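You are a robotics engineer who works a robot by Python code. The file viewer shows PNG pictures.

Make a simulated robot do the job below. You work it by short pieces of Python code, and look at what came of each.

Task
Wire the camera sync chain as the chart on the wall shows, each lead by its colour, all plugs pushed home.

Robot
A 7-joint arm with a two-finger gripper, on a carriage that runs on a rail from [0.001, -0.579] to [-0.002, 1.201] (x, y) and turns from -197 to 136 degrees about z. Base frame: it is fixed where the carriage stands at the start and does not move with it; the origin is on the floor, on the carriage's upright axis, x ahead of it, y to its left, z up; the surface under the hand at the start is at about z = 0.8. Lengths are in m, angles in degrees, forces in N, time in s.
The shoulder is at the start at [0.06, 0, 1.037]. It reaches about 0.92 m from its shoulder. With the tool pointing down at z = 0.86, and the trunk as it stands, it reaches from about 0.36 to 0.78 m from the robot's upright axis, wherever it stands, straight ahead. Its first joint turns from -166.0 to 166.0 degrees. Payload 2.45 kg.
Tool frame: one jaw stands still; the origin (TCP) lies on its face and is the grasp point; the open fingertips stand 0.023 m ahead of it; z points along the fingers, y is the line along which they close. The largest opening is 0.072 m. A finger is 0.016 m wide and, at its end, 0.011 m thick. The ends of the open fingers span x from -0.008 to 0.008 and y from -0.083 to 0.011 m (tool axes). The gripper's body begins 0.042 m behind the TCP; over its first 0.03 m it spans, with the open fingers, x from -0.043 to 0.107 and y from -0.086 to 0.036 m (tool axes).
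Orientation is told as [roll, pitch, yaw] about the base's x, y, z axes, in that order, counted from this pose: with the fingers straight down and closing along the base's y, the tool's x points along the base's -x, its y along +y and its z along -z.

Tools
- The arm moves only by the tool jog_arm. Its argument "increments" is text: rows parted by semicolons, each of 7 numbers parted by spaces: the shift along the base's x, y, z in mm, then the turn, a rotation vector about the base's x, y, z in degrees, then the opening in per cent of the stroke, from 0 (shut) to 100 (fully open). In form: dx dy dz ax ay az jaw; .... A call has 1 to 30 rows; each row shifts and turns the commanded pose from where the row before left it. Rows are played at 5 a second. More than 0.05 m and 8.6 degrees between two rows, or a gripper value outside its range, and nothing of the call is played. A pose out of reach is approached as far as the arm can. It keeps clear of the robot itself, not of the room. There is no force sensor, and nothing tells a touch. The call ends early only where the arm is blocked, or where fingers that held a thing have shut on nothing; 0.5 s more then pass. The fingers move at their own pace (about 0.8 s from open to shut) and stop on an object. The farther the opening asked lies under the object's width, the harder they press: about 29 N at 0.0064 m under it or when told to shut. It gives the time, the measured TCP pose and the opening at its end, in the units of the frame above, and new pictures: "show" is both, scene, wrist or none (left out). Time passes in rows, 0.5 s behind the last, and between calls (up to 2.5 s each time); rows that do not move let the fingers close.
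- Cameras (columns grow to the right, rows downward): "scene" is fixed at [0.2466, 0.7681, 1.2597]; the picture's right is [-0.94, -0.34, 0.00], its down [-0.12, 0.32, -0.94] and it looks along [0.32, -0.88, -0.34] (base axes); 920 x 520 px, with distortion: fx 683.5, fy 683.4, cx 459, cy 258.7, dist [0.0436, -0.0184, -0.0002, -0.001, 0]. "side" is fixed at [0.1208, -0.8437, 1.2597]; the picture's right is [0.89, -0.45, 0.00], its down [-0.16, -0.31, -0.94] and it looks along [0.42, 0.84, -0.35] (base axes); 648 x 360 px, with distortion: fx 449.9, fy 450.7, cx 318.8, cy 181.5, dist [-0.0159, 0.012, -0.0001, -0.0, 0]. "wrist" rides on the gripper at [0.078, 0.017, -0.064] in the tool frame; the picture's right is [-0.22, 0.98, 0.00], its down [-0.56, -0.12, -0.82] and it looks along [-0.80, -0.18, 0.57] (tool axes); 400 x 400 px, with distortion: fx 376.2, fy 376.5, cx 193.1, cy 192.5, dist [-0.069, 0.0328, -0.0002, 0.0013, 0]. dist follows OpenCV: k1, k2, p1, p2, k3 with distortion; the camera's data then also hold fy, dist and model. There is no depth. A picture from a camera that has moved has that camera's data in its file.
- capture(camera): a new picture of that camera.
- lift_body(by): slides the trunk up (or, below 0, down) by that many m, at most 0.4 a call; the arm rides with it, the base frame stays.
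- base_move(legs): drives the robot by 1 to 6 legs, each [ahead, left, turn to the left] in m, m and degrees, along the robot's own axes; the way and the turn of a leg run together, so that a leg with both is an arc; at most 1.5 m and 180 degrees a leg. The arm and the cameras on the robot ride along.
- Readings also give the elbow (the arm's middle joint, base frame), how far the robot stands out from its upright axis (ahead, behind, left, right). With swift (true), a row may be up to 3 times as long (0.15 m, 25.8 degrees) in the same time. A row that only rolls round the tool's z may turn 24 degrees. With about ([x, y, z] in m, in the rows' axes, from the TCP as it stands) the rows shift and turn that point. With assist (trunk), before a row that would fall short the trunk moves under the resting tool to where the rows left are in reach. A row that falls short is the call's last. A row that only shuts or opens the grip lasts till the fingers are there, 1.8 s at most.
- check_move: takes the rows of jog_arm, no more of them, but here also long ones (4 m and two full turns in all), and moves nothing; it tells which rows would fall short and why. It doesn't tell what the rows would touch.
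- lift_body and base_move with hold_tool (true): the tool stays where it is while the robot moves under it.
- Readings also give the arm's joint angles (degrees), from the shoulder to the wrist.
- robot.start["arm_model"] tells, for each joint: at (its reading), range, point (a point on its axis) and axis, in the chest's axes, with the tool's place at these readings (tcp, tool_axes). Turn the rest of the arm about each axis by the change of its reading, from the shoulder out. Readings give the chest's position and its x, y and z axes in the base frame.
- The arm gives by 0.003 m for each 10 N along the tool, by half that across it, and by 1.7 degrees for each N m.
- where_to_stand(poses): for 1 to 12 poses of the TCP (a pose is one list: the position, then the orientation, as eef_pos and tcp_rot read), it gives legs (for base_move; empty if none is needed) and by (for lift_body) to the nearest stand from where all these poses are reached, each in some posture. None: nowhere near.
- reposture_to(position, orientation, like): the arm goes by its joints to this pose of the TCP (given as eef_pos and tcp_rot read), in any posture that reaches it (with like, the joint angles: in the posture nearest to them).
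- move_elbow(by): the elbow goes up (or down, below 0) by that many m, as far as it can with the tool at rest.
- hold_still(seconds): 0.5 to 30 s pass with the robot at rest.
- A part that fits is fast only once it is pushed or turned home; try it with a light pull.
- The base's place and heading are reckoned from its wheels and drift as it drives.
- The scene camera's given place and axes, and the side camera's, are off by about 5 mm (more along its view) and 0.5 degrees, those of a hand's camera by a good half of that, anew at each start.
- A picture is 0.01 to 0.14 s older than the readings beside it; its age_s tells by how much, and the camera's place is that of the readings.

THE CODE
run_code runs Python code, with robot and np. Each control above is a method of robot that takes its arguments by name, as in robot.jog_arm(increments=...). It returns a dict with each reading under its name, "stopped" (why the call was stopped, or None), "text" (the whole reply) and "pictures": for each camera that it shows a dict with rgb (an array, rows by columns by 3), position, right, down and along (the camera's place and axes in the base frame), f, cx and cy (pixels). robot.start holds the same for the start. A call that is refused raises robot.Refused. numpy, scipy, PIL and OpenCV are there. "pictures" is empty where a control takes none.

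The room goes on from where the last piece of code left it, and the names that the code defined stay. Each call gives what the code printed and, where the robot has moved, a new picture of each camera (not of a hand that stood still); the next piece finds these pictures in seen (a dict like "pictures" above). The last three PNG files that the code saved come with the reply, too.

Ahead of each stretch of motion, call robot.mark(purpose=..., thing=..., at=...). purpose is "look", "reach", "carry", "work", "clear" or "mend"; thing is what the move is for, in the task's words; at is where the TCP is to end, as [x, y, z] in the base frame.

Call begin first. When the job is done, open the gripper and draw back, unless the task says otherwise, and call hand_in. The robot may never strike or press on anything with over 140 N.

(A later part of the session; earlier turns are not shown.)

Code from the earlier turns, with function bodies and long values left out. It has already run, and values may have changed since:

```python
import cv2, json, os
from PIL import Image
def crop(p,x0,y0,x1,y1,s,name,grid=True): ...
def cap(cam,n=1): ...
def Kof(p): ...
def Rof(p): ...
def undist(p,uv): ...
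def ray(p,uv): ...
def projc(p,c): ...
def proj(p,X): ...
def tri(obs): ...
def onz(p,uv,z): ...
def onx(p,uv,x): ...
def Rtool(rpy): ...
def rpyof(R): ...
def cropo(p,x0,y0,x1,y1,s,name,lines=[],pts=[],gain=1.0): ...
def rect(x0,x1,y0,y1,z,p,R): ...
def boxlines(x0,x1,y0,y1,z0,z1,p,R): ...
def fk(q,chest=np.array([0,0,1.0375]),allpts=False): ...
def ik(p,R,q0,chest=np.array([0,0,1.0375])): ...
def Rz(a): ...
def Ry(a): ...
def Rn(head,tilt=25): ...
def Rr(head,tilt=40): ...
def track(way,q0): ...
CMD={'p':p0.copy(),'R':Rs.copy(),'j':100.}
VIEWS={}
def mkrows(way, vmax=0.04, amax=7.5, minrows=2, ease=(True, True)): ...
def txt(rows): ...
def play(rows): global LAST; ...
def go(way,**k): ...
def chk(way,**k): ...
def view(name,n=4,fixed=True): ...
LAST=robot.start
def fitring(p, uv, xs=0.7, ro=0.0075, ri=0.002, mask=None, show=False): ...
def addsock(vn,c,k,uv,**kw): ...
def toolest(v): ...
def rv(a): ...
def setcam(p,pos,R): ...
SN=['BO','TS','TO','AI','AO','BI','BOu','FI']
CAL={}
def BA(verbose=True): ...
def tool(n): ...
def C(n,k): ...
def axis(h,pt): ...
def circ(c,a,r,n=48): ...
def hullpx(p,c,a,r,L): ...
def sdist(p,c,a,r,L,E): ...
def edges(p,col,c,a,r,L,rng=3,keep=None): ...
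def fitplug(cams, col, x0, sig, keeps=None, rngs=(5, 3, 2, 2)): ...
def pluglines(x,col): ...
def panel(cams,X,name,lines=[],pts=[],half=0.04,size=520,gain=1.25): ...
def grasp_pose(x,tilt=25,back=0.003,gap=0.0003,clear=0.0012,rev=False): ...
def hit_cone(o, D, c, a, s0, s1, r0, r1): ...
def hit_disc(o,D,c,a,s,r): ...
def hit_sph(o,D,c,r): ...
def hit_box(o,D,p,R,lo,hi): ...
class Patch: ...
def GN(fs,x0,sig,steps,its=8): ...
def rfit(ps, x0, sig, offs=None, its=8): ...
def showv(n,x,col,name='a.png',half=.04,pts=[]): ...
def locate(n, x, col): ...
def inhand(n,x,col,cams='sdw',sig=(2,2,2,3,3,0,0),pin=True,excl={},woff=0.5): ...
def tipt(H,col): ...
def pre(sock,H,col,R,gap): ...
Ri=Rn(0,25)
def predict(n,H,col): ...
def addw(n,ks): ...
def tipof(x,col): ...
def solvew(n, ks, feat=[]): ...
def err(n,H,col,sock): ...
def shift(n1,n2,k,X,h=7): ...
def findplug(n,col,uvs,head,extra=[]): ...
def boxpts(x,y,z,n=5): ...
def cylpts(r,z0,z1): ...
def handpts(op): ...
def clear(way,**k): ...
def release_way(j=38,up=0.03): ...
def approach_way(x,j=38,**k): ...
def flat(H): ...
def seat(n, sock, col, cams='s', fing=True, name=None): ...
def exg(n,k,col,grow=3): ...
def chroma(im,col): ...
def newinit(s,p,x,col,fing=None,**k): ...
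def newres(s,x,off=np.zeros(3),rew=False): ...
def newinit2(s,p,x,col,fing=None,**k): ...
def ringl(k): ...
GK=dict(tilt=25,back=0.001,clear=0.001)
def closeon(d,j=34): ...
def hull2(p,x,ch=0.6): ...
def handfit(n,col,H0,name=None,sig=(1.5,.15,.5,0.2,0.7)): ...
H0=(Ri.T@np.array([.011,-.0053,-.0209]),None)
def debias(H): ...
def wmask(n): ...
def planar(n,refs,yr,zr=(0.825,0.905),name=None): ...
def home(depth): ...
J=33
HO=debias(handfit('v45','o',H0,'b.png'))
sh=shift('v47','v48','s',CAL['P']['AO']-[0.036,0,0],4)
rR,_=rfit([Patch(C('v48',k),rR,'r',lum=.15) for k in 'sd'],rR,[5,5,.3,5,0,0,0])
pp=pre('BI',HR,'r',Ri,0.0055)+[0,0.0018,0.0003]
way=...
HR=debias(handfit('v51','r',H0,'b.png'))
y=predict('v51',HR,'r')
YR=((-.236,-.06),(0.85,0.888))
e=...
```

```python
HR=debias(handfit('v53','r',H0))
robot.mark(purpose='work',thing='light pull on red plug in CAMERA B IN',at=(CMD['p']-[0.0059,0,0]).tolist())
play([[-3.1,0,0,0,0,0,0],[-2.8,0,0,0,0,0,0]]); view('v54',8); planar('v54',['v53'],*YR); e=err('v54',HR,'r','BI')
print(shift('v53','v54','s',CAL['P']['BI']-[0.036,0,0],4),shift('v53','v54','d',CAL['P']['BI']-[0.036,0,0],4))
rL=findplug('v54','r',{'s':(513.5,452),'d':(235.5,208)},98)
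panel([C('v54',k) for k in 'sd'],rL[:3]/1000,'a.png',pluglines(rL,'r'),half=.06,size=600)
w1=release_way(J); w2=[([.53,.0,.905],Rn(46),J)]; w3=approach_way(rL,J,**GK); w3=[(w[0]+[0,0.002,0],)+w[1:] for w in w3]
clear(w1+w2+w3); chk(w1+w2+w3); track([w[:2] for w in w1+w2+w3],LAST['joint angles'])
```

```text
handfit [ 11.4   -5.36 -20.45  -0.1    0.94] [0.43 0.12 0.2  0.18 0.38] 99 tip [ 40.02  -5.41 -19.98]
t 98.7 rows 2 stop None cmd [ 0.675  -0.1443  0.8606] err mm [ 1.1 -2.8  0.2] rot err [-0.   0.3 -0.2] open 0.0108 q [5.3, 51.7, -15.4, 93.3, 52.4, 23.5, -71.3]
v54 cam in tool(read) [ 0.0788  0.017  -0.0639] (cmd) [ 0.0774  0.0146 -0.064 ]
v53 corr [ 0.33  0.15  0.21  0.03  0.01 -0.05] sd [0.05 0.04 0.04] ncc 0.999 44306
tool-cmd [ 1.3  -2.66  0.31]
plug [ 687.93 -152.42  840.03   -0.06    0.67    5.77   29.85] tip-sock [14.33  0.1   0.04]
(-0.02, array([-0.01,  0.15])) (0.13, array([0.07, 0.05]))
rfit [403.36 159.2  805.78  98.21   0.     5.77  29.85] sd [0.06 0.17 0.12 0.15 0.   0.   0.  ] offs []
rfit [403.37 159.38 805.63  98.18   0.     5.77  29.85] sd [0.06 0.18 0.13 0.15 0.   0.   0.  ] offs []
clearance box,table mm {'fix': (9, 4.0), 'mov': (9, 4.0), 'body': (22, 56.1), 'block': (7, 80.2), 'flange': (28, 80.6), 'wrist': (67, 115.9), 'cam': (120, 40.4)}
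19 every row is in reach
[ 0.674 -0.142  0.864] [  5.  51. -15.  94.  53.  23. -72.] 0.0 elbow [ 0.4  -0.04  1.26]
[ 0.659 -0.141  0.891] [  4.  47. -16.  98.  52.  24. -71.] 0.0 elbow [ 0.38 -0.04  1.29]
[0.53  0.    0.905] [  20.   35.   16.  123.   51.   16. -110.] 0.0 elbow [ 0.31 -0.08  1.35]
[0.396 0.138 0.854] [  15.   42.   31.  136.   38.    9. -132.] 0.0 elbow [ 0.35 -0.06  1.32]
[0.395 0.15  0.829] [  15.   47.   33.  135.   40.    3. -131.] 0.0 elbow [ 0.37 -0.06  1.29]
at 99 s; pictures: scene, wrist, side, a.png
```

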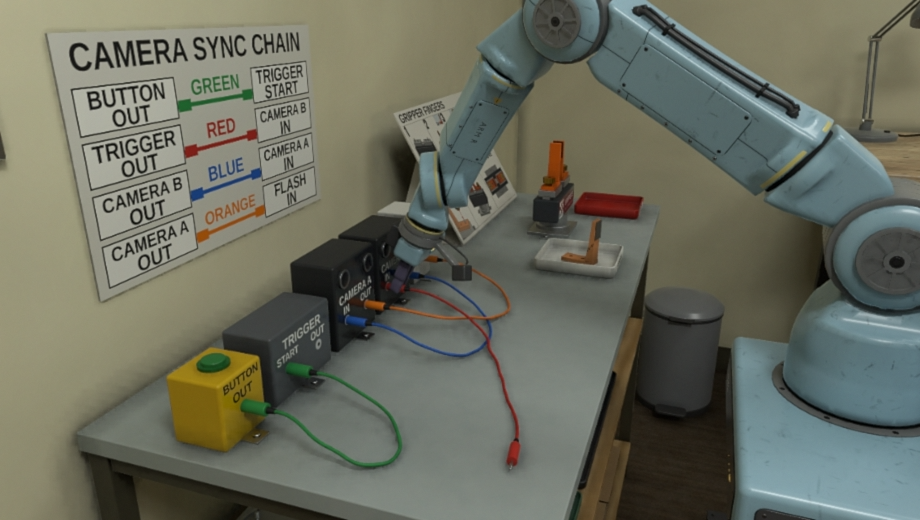

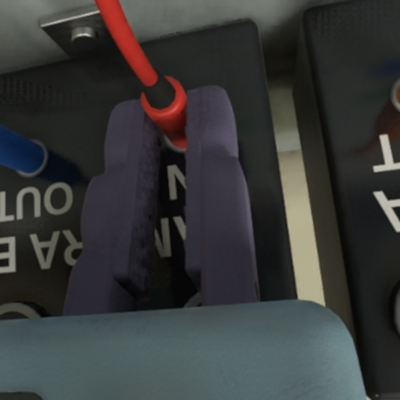

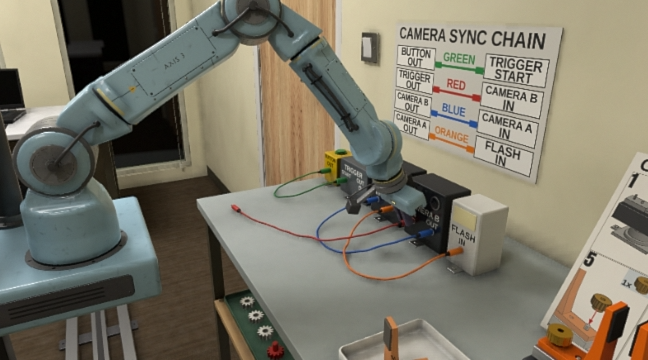

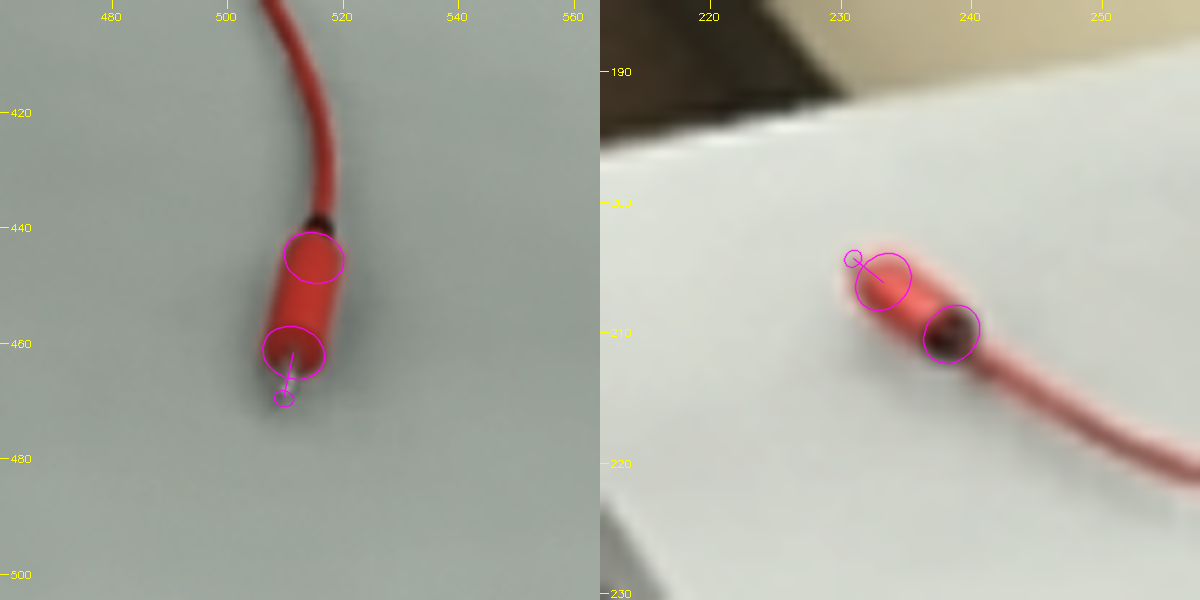

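```python
rL[2]=806.1
robot.mark(purpose='clear',thing='red plug in CAMERA B IN',at=w1[1][0].tolist())
play([[0,0,0,0,0,0,J]])
go(w1,ease=(True,False)); view('v54b')
robot.mark(purpose='reach',thing='red lead, other plug',at=grasp_pose(rL,**GK)[0].tolist())
go(w2+w3,ease=(False,True)); view('v55')
tp=locate('v55',rL,'r'); d=(grasp_pose(rL,**GK)[0]-tp)*1000; print('to go',d)
showv('v55',rL,'r'); crop(np.clip(VIEWS['v54b']['w']['rgbf']*1.5,0,255).astype(np.uint8),0,0,400,160,3,'c.png')
```

```text
t 99.3 rows 1 stop None cmd [ 0.675  -0.1443  0.8606] err mm [ 0.6 -1.9 -0. ] rot err [-0.   0.1 -0.1] open 0.0235 q [5.3, 51.7, -15.3, 93.5, 52.6, 23.3, -71.3]
t 100.6 rows 4 stop None cmd [ 0.6585 -0.1413  0.8906] err mm [ 2.7  0.1 -1.1] rot err [-0.   0.1 -0.1] open 0.0235 q [3.5, 47.2, -17.4, 97.2, 51.7, 24.8, -71.1]
v54b cam in tool(read) [ 0.0787  0.0173 -0.0656] (cmd) [ 0.0766  0.0176 -0.0636]
t 104.0 rows 16 stop None cmd [0.3949 0.1497 0.8287] err mm [ 1.1 -3.4  0.2] rot err [-0.03  0.18 -0.39] open 0.0235 q [14.3, 46.8, 31.8, 135.3, 43.8, 3.9, -134.9]
v55 cam in tool(read) [ 0.076   0.0173 -0.0655] (cmd) [ 0.079   0.0173 -0.0671]
rfit [403.08 159.68 806.03  98.18   0.     5.77  29.85] sd [0.03 0.13 0.06 0.   0.   0.   0.  ] offs []
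tool [0.396  0.1465 0.8297] minus cmd [ 1.1401 -3.2128  0.9805]
to go [ 2.7878  2.0007 -3.9805]
at 104 s; pictures: scene, wrist, side, a.png, c.png
```

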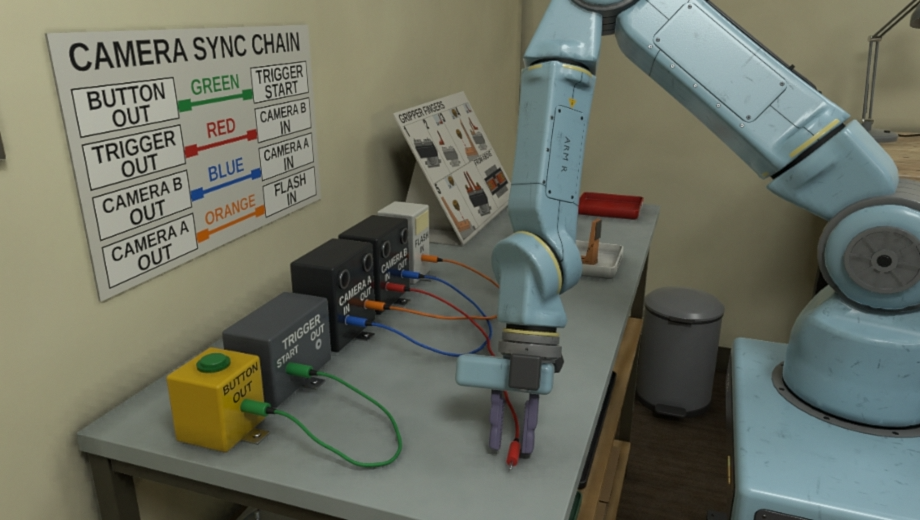

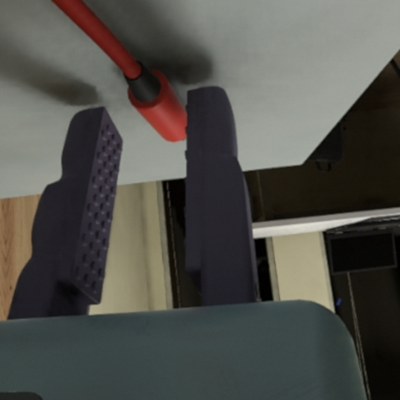

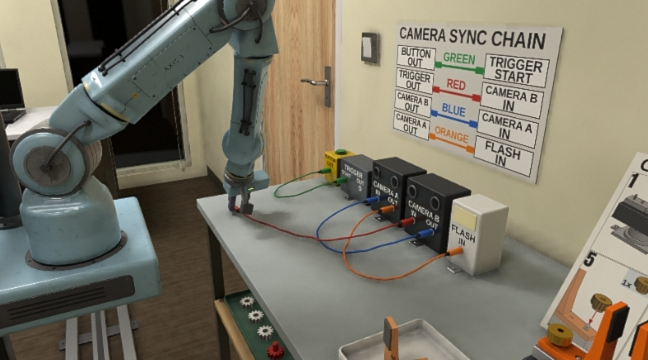

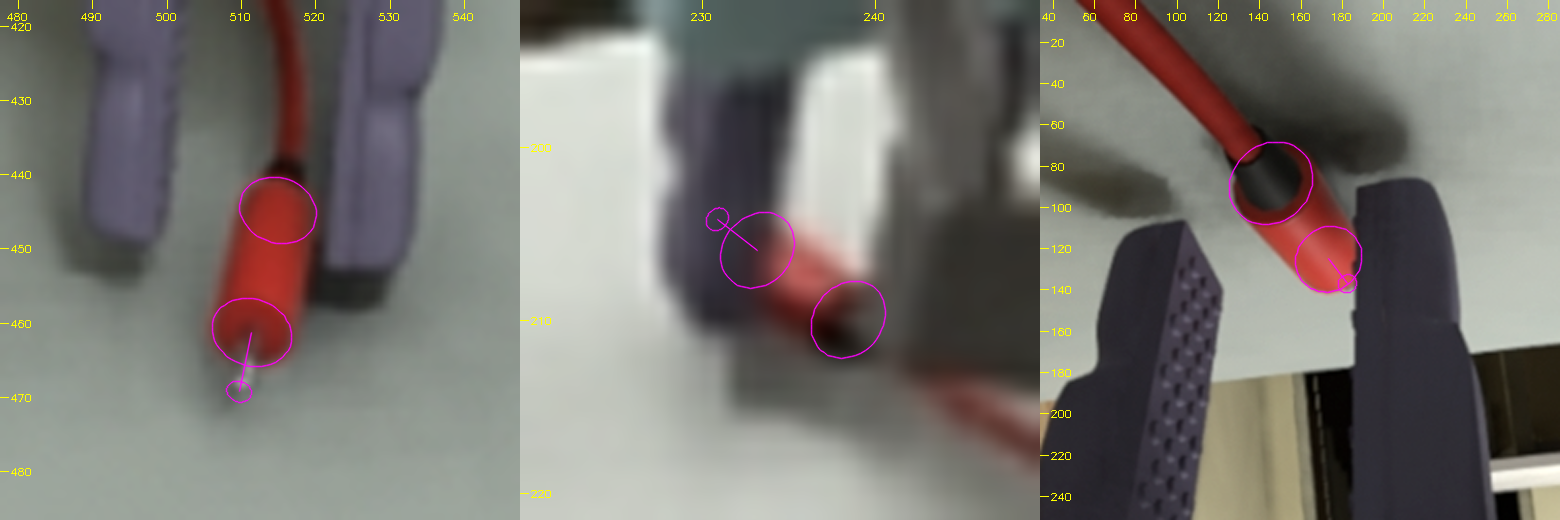

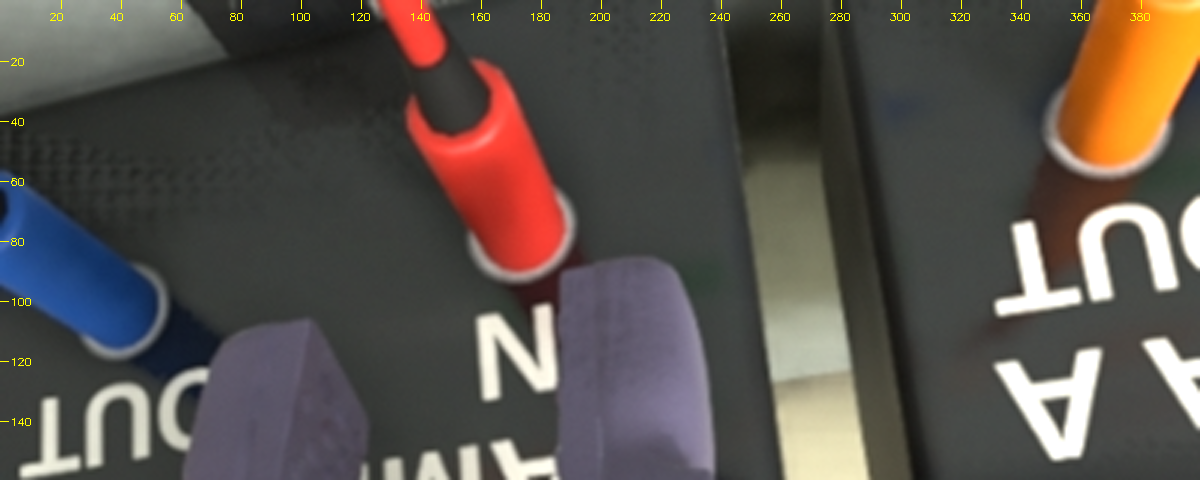

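```python
closeon([3.0,1.6,-3.4],J); view('v56')
HR=debias(handfit('v56','r',H0)); print(predict('v56',HR,'r'))
assert 0.0095<LAST['opening']<0.0118
pp=pre('TO',HR,'r',Ri,0.0055)+[0,0.0018,0.0003]; print(pp)
way=[(CMD['p']+[0.007,-0.010,0.03],Rn(92),0,0.022),([.545,.085,.887],Rn(38),0),(pp+[-0.020,0.001,0.004],Rn(1),0),(pp+[-0.010,0,0],Ri,0,0.010),(pp,Ri,0,0.007)]
clear(way); r=chk(way); assert 'every row' in r['text']
robot.mark(purpose='carry',thing='red lead plug to TRIGGER OUT',at=pp.tolist())
go(way); view('v57',8); HR=debias(handfit('v57','r',H0,'b.png')); e=err('v57',HR,'r','TO')
YR=((.04,.155),(0.85,0.886))
planar('v57',['v16','v13','v2'],*YR,'a.png'); e=err('v57',HR,'r','TO')
y=predict('v57',HR,'r'); panel([C('v57',k) for k in 'sd'],y[:3]/1000+[0.01,0,0],'c.png',pluglines(y,'r')[:3],half=.04,size=700,gain=1.5)
```

```text
t 105.1 rows 3 stop None cmd [0.3979 0.1513 0.8253] err mm [-0.2 -0.6 -0.6] rot err [-0.03  0.18 -0.39] open 0.0107 q [13.9, 47.6, 31.7, 134.7, 43.7, 3.5, -134.6]
v56 cam in tool(read) [ 0.0798  0.0174 -0.0644] (cmd) [ 0.0805  0.0183 -0.0641]
handfit [  9.01  -5.47 -19.14  -0.12   1.3 ] [0.42 0.12 0.19 0.18 0.38] 107 tip [ 37.63  -5.53 -18.49]
[401.9007 159.4941 805.0489  97.7839   1.3214   5.77    29.85  ]
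[0.6583 0.0696 0.8595]
clearance box,table mm {'fix': (26, 7.0), 'mov': (26, 7.0), 'body': (39, 59.1), 'block': (34, 83.2), 'flange': (59, 83.6), 'wrist': (83, 118.8), 'cam': (136, 43.4)}
19 every row is in reach
t 109.3 rows 19 stop None cmd [0.6583 0.0696 0.8595] err mm [ 1.3 -1.9 -0.5] rot err [-0.09  0.   -0.24] open 0.0105 q [-25.3, 51.1, -26.3, 101.0, 66.0, 18.2, -58.5]
v57 cam in tool(read) [ 0.0794  0.0174 -0.065 ] (cmd) [ 0.0783  0.016  -0.0639]
handfit [  8.77  -5.42 -19.11  -0.08   0.78] [0.4  0.12 0.18 0.18 0.35] 107 tip [ 37.4   -5.46 -18.72]
plug [668.06  62.73 839.76  -0.25   0.77   5.77  29.85] tip-sock [-5.04  0.42 -0.16]
v16 corr [ 0.01 -0.24 -0.43 -0.    0.   -0.  ] sd [0.26 0.08 0.08] ncc 0.993 10609
v13 corr [ 0.14 -0.23 -0.51 -0.01  0.   -0.  ] sd [0.27 0.06 0.06] ncc 0.996 17483
v2 corr [-0.25 -0.22 -0.33  0.01  0.    0.  ] sd [0.25 0.08 0.07] ncc 0.989 18950
tool-cmd [ 0.68 -1.54 -0.66]
plug [668.02  62.49 839.33  -0.25   0.77   5.77  29.85] tip-sock [-5.07  0.19 -0.59]
at 109 s; pictures: scene, wrist, side, b.png, a.png, c.png
```

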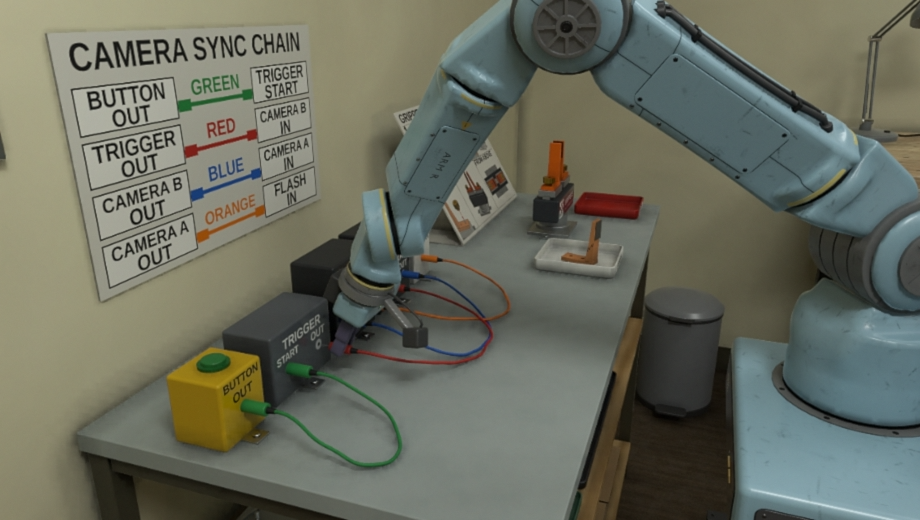

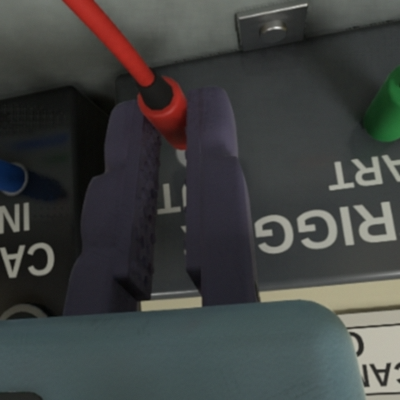

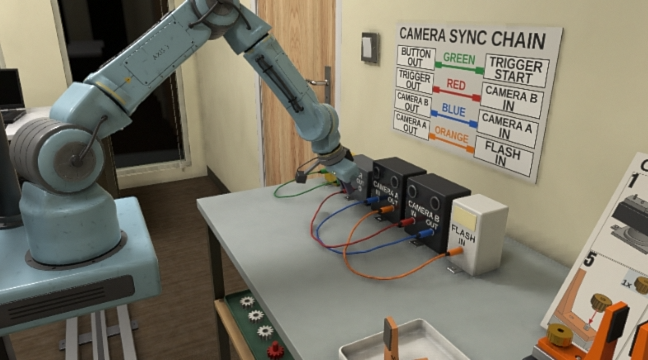

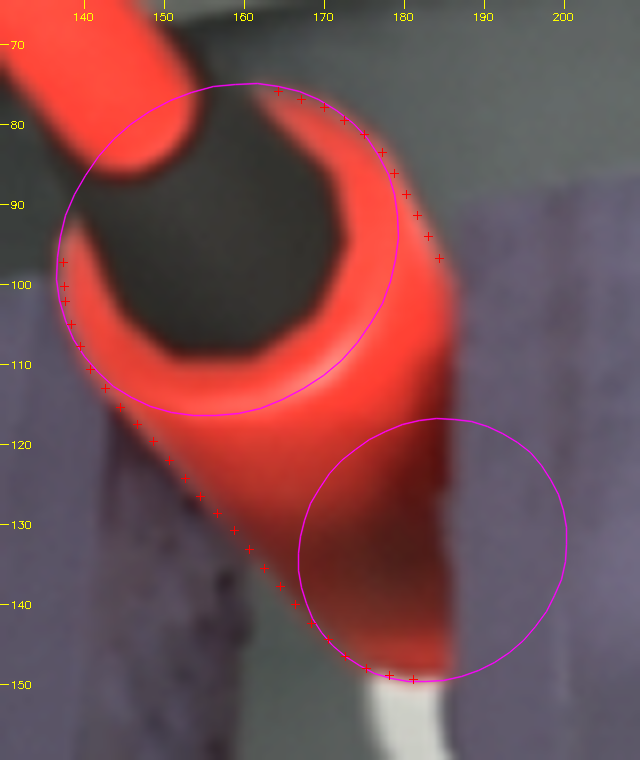

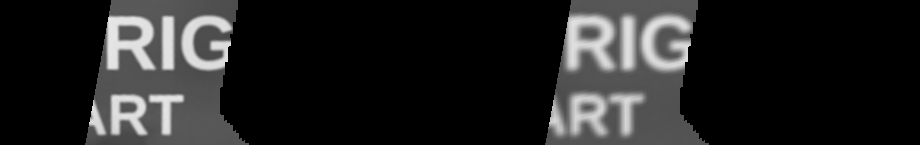

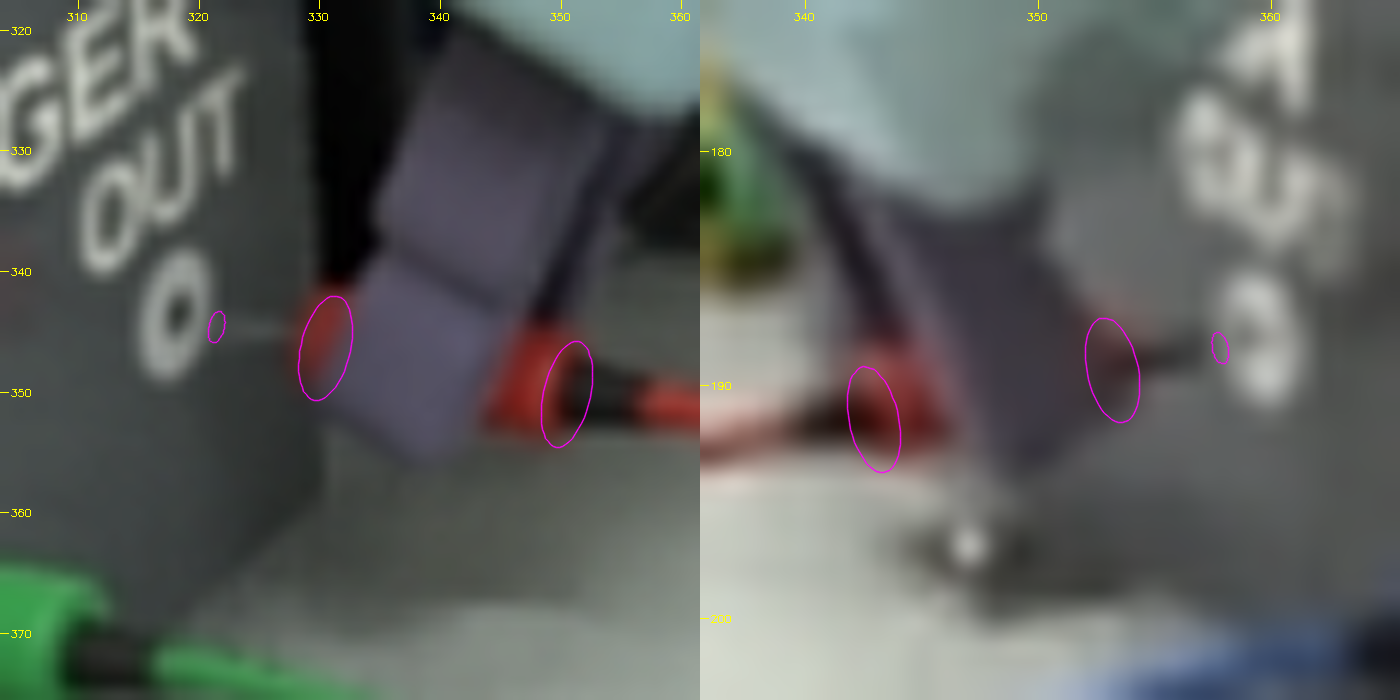

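```python
robot.mark(purpose='work',thing='red lead plug into TRIGGER OUT',at=(CMD['p']+[0.019,0,0.0005]).tolist())
play([[3.3,-0.15,0.55,0,0,0.1,0],[3.2,0,0,0,0,0,0],[3.8,0,0,0,0,0,0]]); view('v58'); planar('v58',['v57'],*YR); e=err('v58',debias(handfit('v58','r',H0)),'r','TO')
if e[0]>3.2 and np.hypot(e[1],e[2])<1.0:
    home(e[0]); view('v59',8); planar('v59',['v57'],*YR); HR=debias(handfit('v59','r',H0)); e=err('v59',HR,'r','TO')
    seat('v59','TO','r','s',name='a.png')
    Image.fromarray(np.hstack([cv2.resize(np.clip(VIEWS[n]['w']['rgbf'][115:175,150:200]*g,0,255).astype(np.uint8),None,fx=10,fy=10,interpolation=cv2.INTER_CUBIC) for n,g in[('v53',2),('v59',2)]])).save('b.png')
```

```text
t 110.1 rows 3 stop None cmd [0.6686 0.0695 0.86  ] err mm [-0.4 -1.8  0.2] rot err [-0.09  0.3  -0.24] open 0.0111 q [-26.1, 52.3, -28.4, 98.9, 63.2, 20.8, -56.2]
v58 cam in tool(read) [ 0.0787  0.0174 -0.0638] (cmd) [ 0.0786  0.0161 -0.0645]
v57 corr [-0.11 -0.17 -0.67 -0.01  0.    0.  ] sd [0.17 0.05 0.05] ncc 0.999 28308
tool-cmd [-0.76 -1.82 -0.62]
handfit [  9.41  -5.64 -19.44  -0.09   0.95] [0.41 0.12 0.19 0.18 0.37] 108 tip [ 38.03  -5.68 -18.96]
plug [677.43  61.85 839.55  -0.18   0.66   5.77  29.85] tip-sock [ 4.34 -0.42 -0.43]
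t 111.1 rows 4 stop None cmd [0.6832 0.0695 0.86  ] err mm [-4.7 -1.6 -0.9] rot err [-0.09  0.8  -0.44] open 0.0111 q [-27.0, 54.1, -30.8, 95.9, 59.9, 24.2, -53.1]
v59 cam in tool(read) [ 0.0781  0.0168 -0.0645] (cmd) [ 0.0817  0.016  -0.0666]
v57 corr [ 0.08 -0.08  0.65  0.02 -0.   -0.  ] sd [0.19 0.05 0.05] ncc 0.997 24534
tool-cmd [-4.68 -1.7  -0.36]
handfit [  9.41  -5.63 -19.44  -0.06   0.95] [0.41 0.12 0.19 0.18 0.38] 108 tip [ 38.03  -5.66 -18.97]
plug [687.88  61.96 839.72  -0.35   0.18   5.77  29.85] tip-sock [14.79 -0.4  -0.49]
rfit [685.93  62.15 840.38   0.     0.4    5.77  29.85] sd [0.28 0.18 0.19 0.   0.67 0.   0.  ] offs []
TO s gap mm 0.86
at 111 s; pictures: scene, wrist, side, a.png, b.png
```

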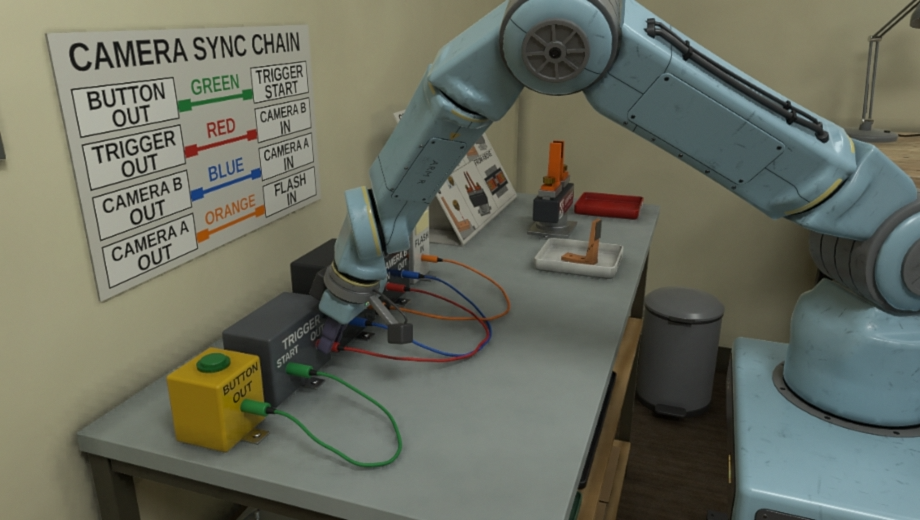

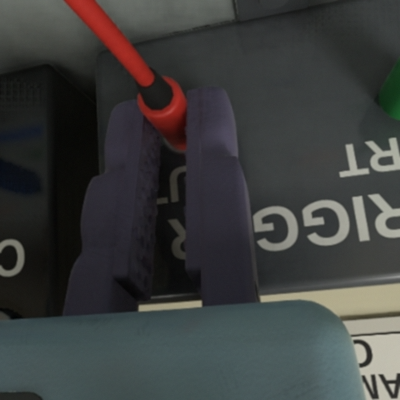

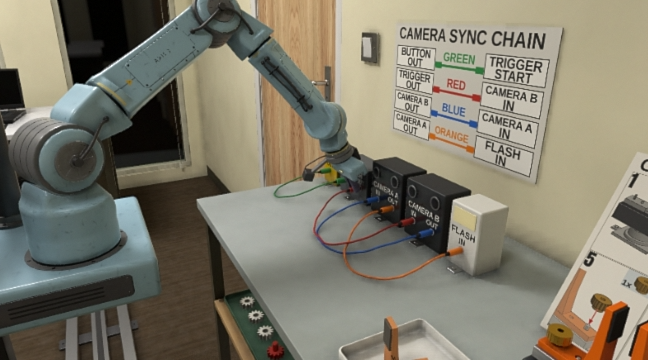

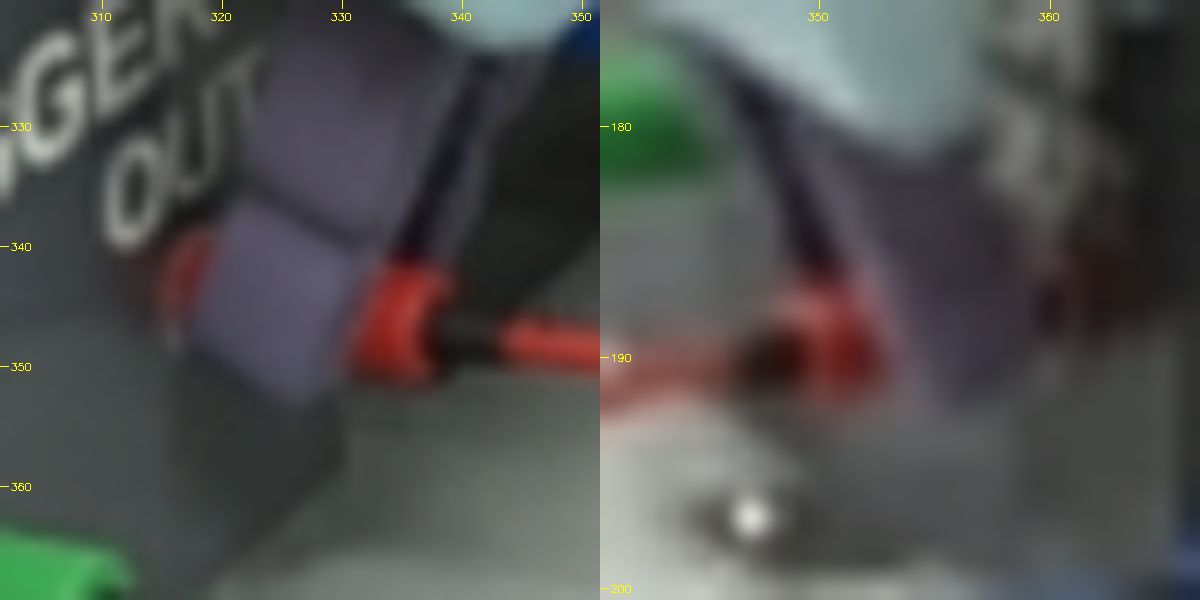

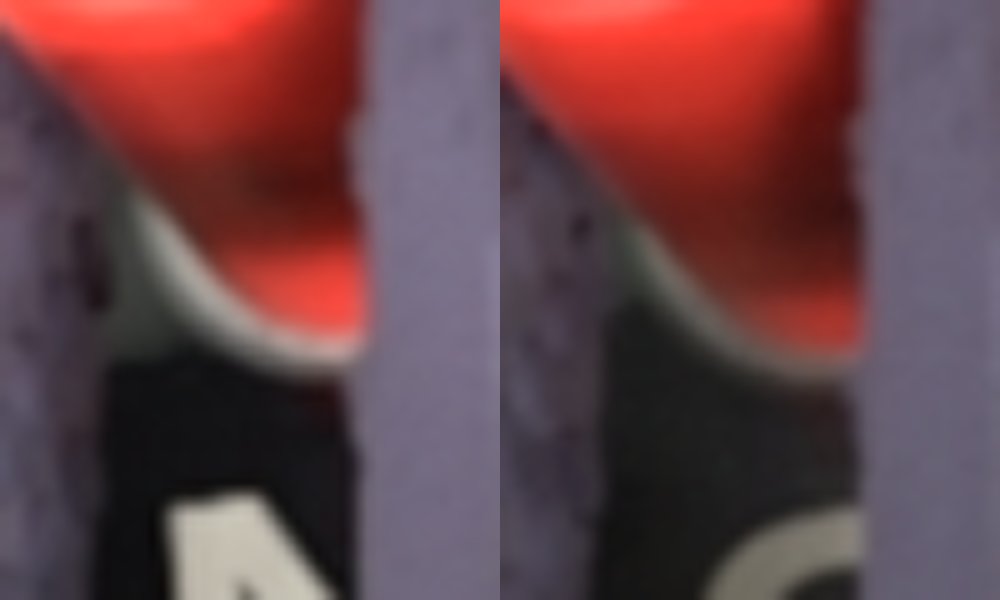

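```python
robot.mark(purpose='work',thing='light pull on red plug in TRIGGER OUT',at=(CMD['p']-[0.0057,0,0]).tolist())
play([[-3,0,0,0,0,0,0],[-2.7,0,0,0,0,0,0]]); view('v60',8); planar('v60',['v59'],*YR); e=err('v60',HR,'r','TO')
sh=shift('v59','v60','s',CAL['P']['TO']-[0.036,0,0],5); print(sh)
if sh[0]>-0.5:
    w=release_way(J)+[([.52,.0,1.01],Rn(0,12),100)]
    clear(w); chk(w)
    robot.mark(purpose='clear',thing='red plug in TRIGGER OUT',at=[.52,0,1.01])
    play([[0,0,0,0,0,0,J]]); go(w); view('v61',10)
    COL=dict(BO='g',TS='g',TO='r',AI='b',AO='o',BI='r',BOu='b',FI='o')
    for k in SN: seat('v61',k,COL[k],'sd',fing=False)
    crop(np.clip(VIEWS['v61']['s']['rgbf']*1.3,0,255).astype(np.uint8),200,220,530,480,4,'a.png'); crop(VIEWS['v61']['d'],265,145,490,290,6,'b.png'); crop(VIEWS['v61']['w'],0,0,400,220,3,'c.png')
```

```text
t 111.7 rows 2 stop None cmd [0.6775 0.0695 0.86  ] err mm [ 0.9 -1.8 -1.1] rot err [-0.   0.4  0. ] open 0.0106 q [-26.4, 53.6, -29.8, 96.4, 61.0, 23.0, -54.2]
v60 cam in tool(read) [ 0.0774  0.0183 -0.0657] (cmd) [ 0.0765  0.0165 -0.0648]
v59 corr [-0.45 -0.14 -0.73 -0.01  0.    0.  ] sd [0.15 0.04 0.05] ncc 1.0 26642
tool-cmd [ 0.96 -1.88 -0.59]
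plug [688.01  61.85 839.56  -0.05   0.62   5.77  29.85] tip-sock [14.91 -0.36 -0.44]
(-0.25, array([0.16, 0.12]))
clearance box,table mm {'fix': (7, 35.7), 'mov': (7, 35.7), 'body': (20, 87.9), 'block': (26, 111.9), 'flange': (44, 112.3), 'wrist': (70, 147.6), 'cam': (117, 72.2)}
10 every row is in reach
t 112.3 rows 1 stop None cmd [0.6775 0.0695 0.86  ] err mm [ 0.6 -2.7 -0.4] rot err [ 0.45 -0.1   0.01] open 0.0234 q [-25.7, 53.2, -28.7, 96.7, 62.0, 22.1, -55.3]
t 114.8 rows 10 stop None cmd [0.52 0.   1.01] err mm [-0.9 -0.1  1.3] rot err [ 0.19 -0.2  -0.36] open 0.0699 q [-39.1, 28.1, -50.9, 118.0, 28.6, 43.2, -47.8]
v61 cam in tool(read) [ 0.0788  0.0168 -0.0652] (cmd) [ 0.0795  0.0171 -0.0664]
rfit [685.83 221.94 840.63   0.    -0.34   7.05  30.3 ] sd [0.15 0.16 0.13 0.   0.27 0.   0.  ] offs []
BO s gap mm 0.25
rfit [685.47 221.98 840.61   0.    -0.37   7.05  30.3 ] sd [0.39 0.19 0.2  0.   0.7  0.   0.  ] offs []
BO d gap mm 0.62
rfit [686.25 131.91 840.6    0.     0.33   7.05  30.3 ] sd [0.17 0.17 0.13 0.   0.35 0.   0.  ] offs []
TS s gap mm 0.17
rfit [685.76 132.15 840.45   0.     0.49   7.05  30.3 ] sd [0.79 0.19 0.22 0.   0.83 0.   0.  ] offs []
TS d gap mm 0.66
rfit [686.15  62.09 840.8    0.    -0.81   5.77  29.85] sd [0.16 0.17 0.12 0.   0.28 0.   0.  ] offs []
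TO s gap mm 0.64
rfit [685.9   62.27 840.66   0.    -0.23   5.77  29.85] sd [0.47 0.19 0.19 0.   0.7  0.   0.  ] offs []
TO d gap mm 0.89
rfit [686.4  -17.68 840.64   0.     0.86   5.77  29.85] sd [0.18 0.18 0.12 0.   0.33 0.   0.  ] offs []
AI s gap mm 0.56
rfit [685.29 -17.54 840.83   0.    -0.1    5.77  29.85] sd [0.53 0.19 0.17 0.   0.69 0.   0.  ] offs []
AI d gap mm 1.67
rfit [686.43 -77.71 840.8    0.     0.11   5.77  29.85] sd [0.13 0.17 0.11 0.   0.26 0.   0.  ] offs []
AO s gap mm 0.7
rfit [686.29 -77.44 840.81   0.     0.18   5.77  29.85] sd [0.34 0.18 0.15 0.   0.46 0.   0.  ] offs []
AO d gap mm 0.84
rfit [ 686.98 -152.62  840.54    0.      0.66    5.77   29.85] sd [0.21 0.18 0.13 0.   0.44 0.   0.  ] offs []
BI s gap mm 0.32
rfit [ 686.11 -152.44  840.61    0.      0.36    5.77   29.85] sd [0.35 0.18 0.17 0.   0.58 0.   0.  ] offs []
BI d gap mm 1.19
rfit [ 686.67 -212.67  840.56    0.      1.34    5.77   29.85] sd [0.23 0.19 0.16 0.   0.51 0.   0.  ] offs []
BOu s gap mm 0.75
rfit [ 685.95 -212.49  840.69    0.      0.43    5.77   29.85] sd [0.37 0.18 0.18 0.   0.6  0.   0.  ] offs []
BOu d gap mm 1.47
rfit [ 687.16 -297.41  840.55    0.      0.07    5.77   29.85] sd [0.19 0.19 0.14 0.   0.43 0.   0.  ] offs []
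FI s gap mm 0.22
rfit [ 686.49 -297.24  840.48    0.     -0.23    5.77   29.85] sd [0.24 0.17 0.16 0.   0.41 0.   0.  ] offs []
FI d gap mm 0.88
at 115 s; pictures: scene, wrist, side, a.png, b.png, c.png
```

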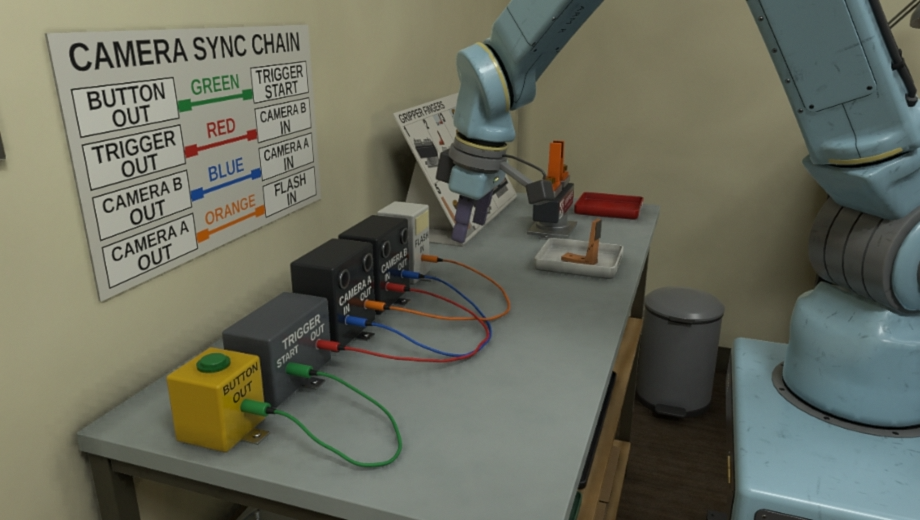

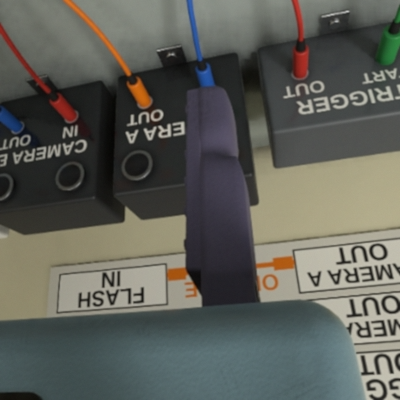

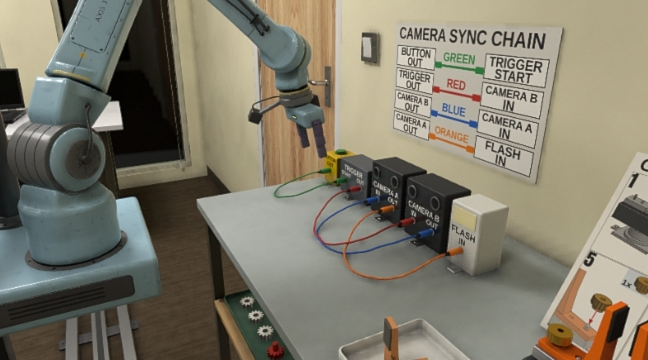

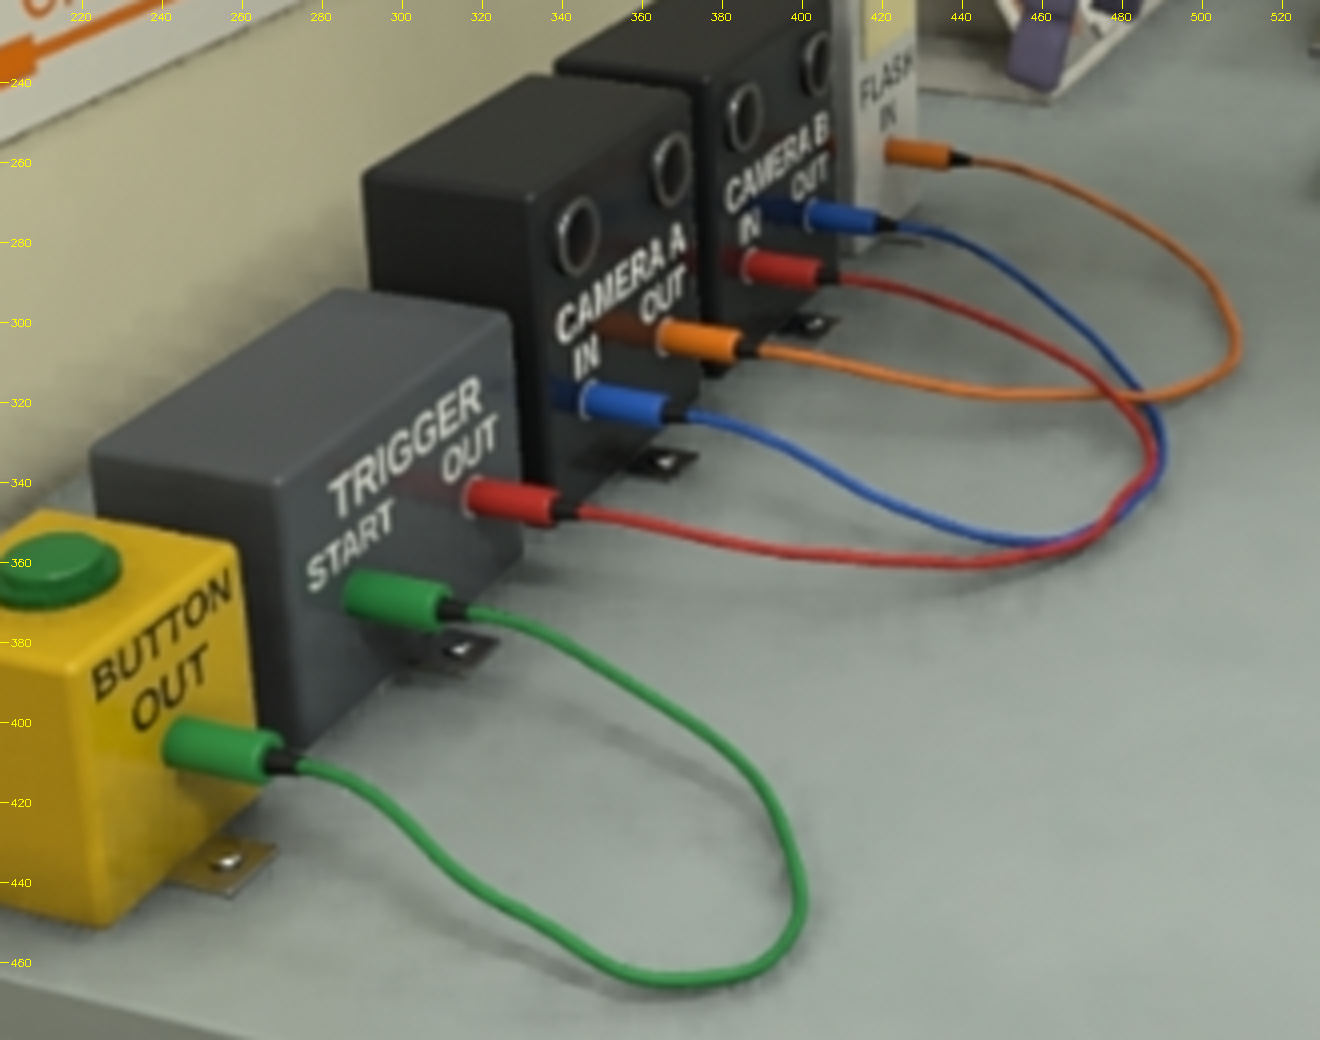

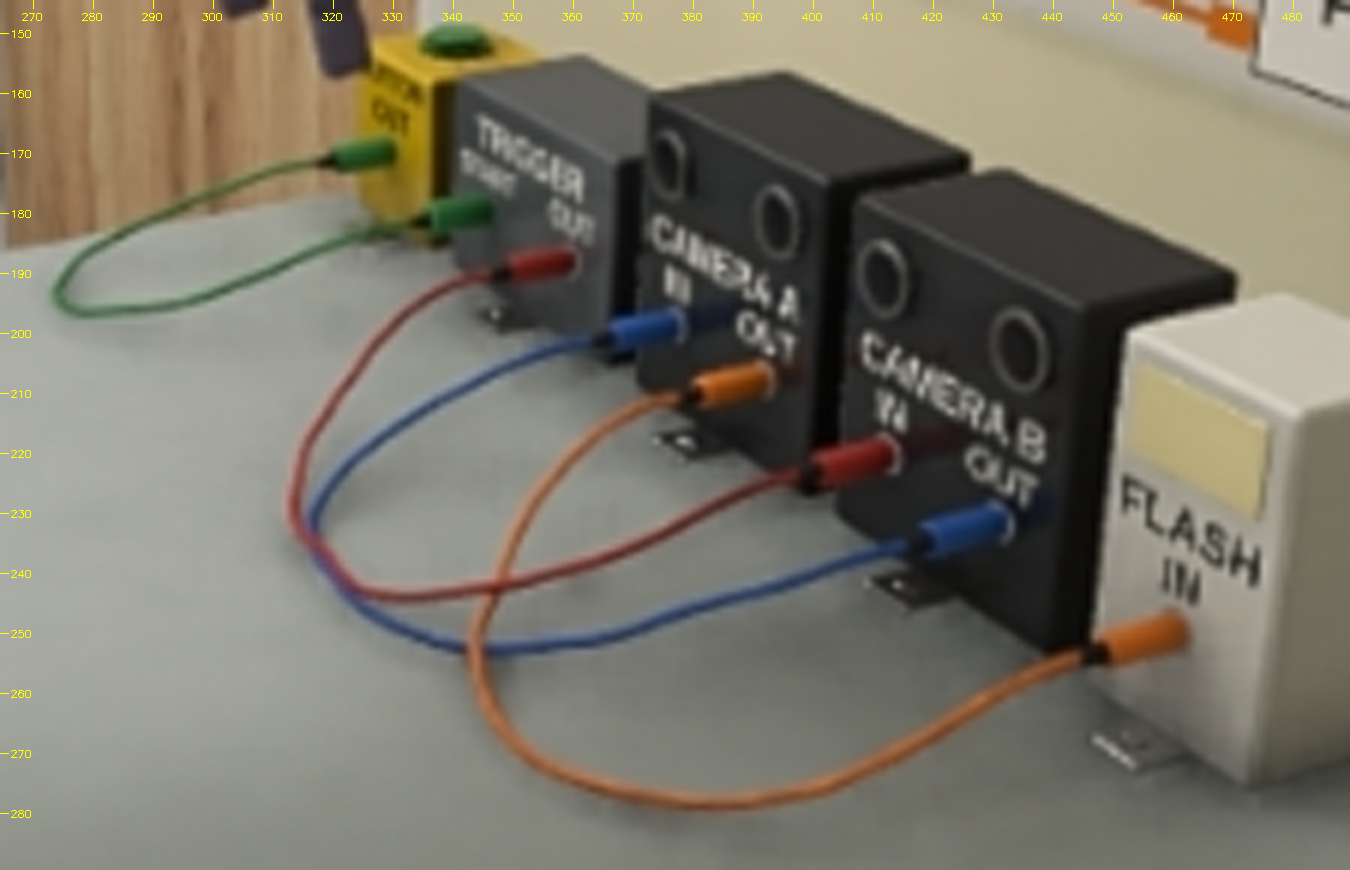

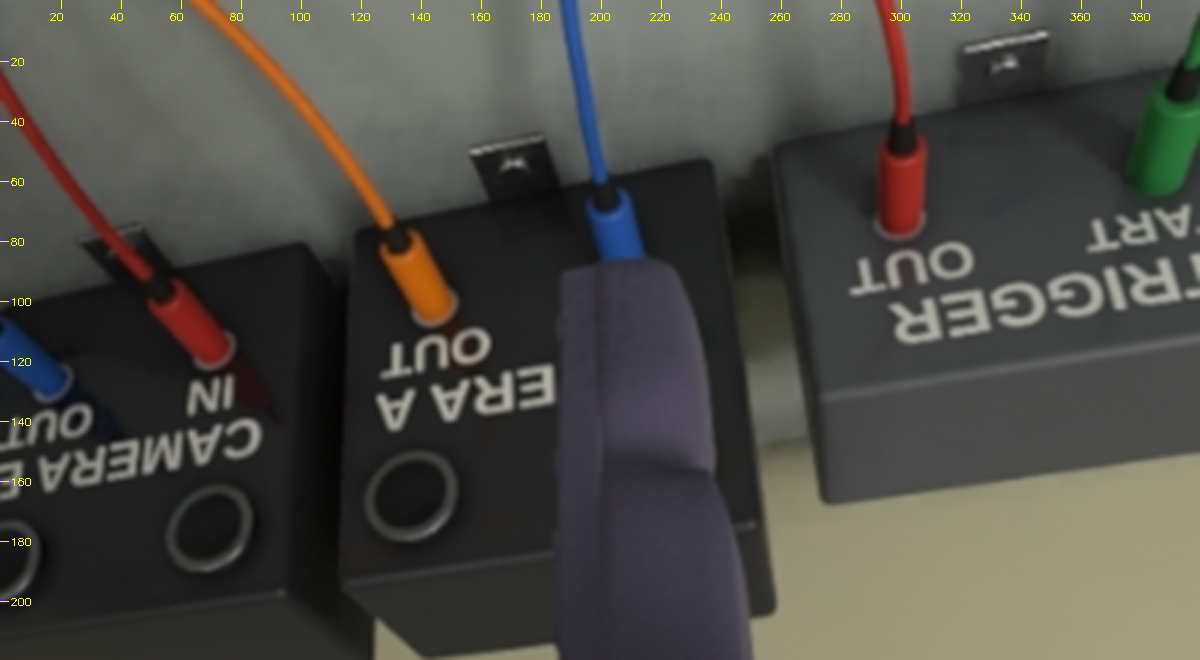

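Request:
hand_in()

```text
Handed in.
```

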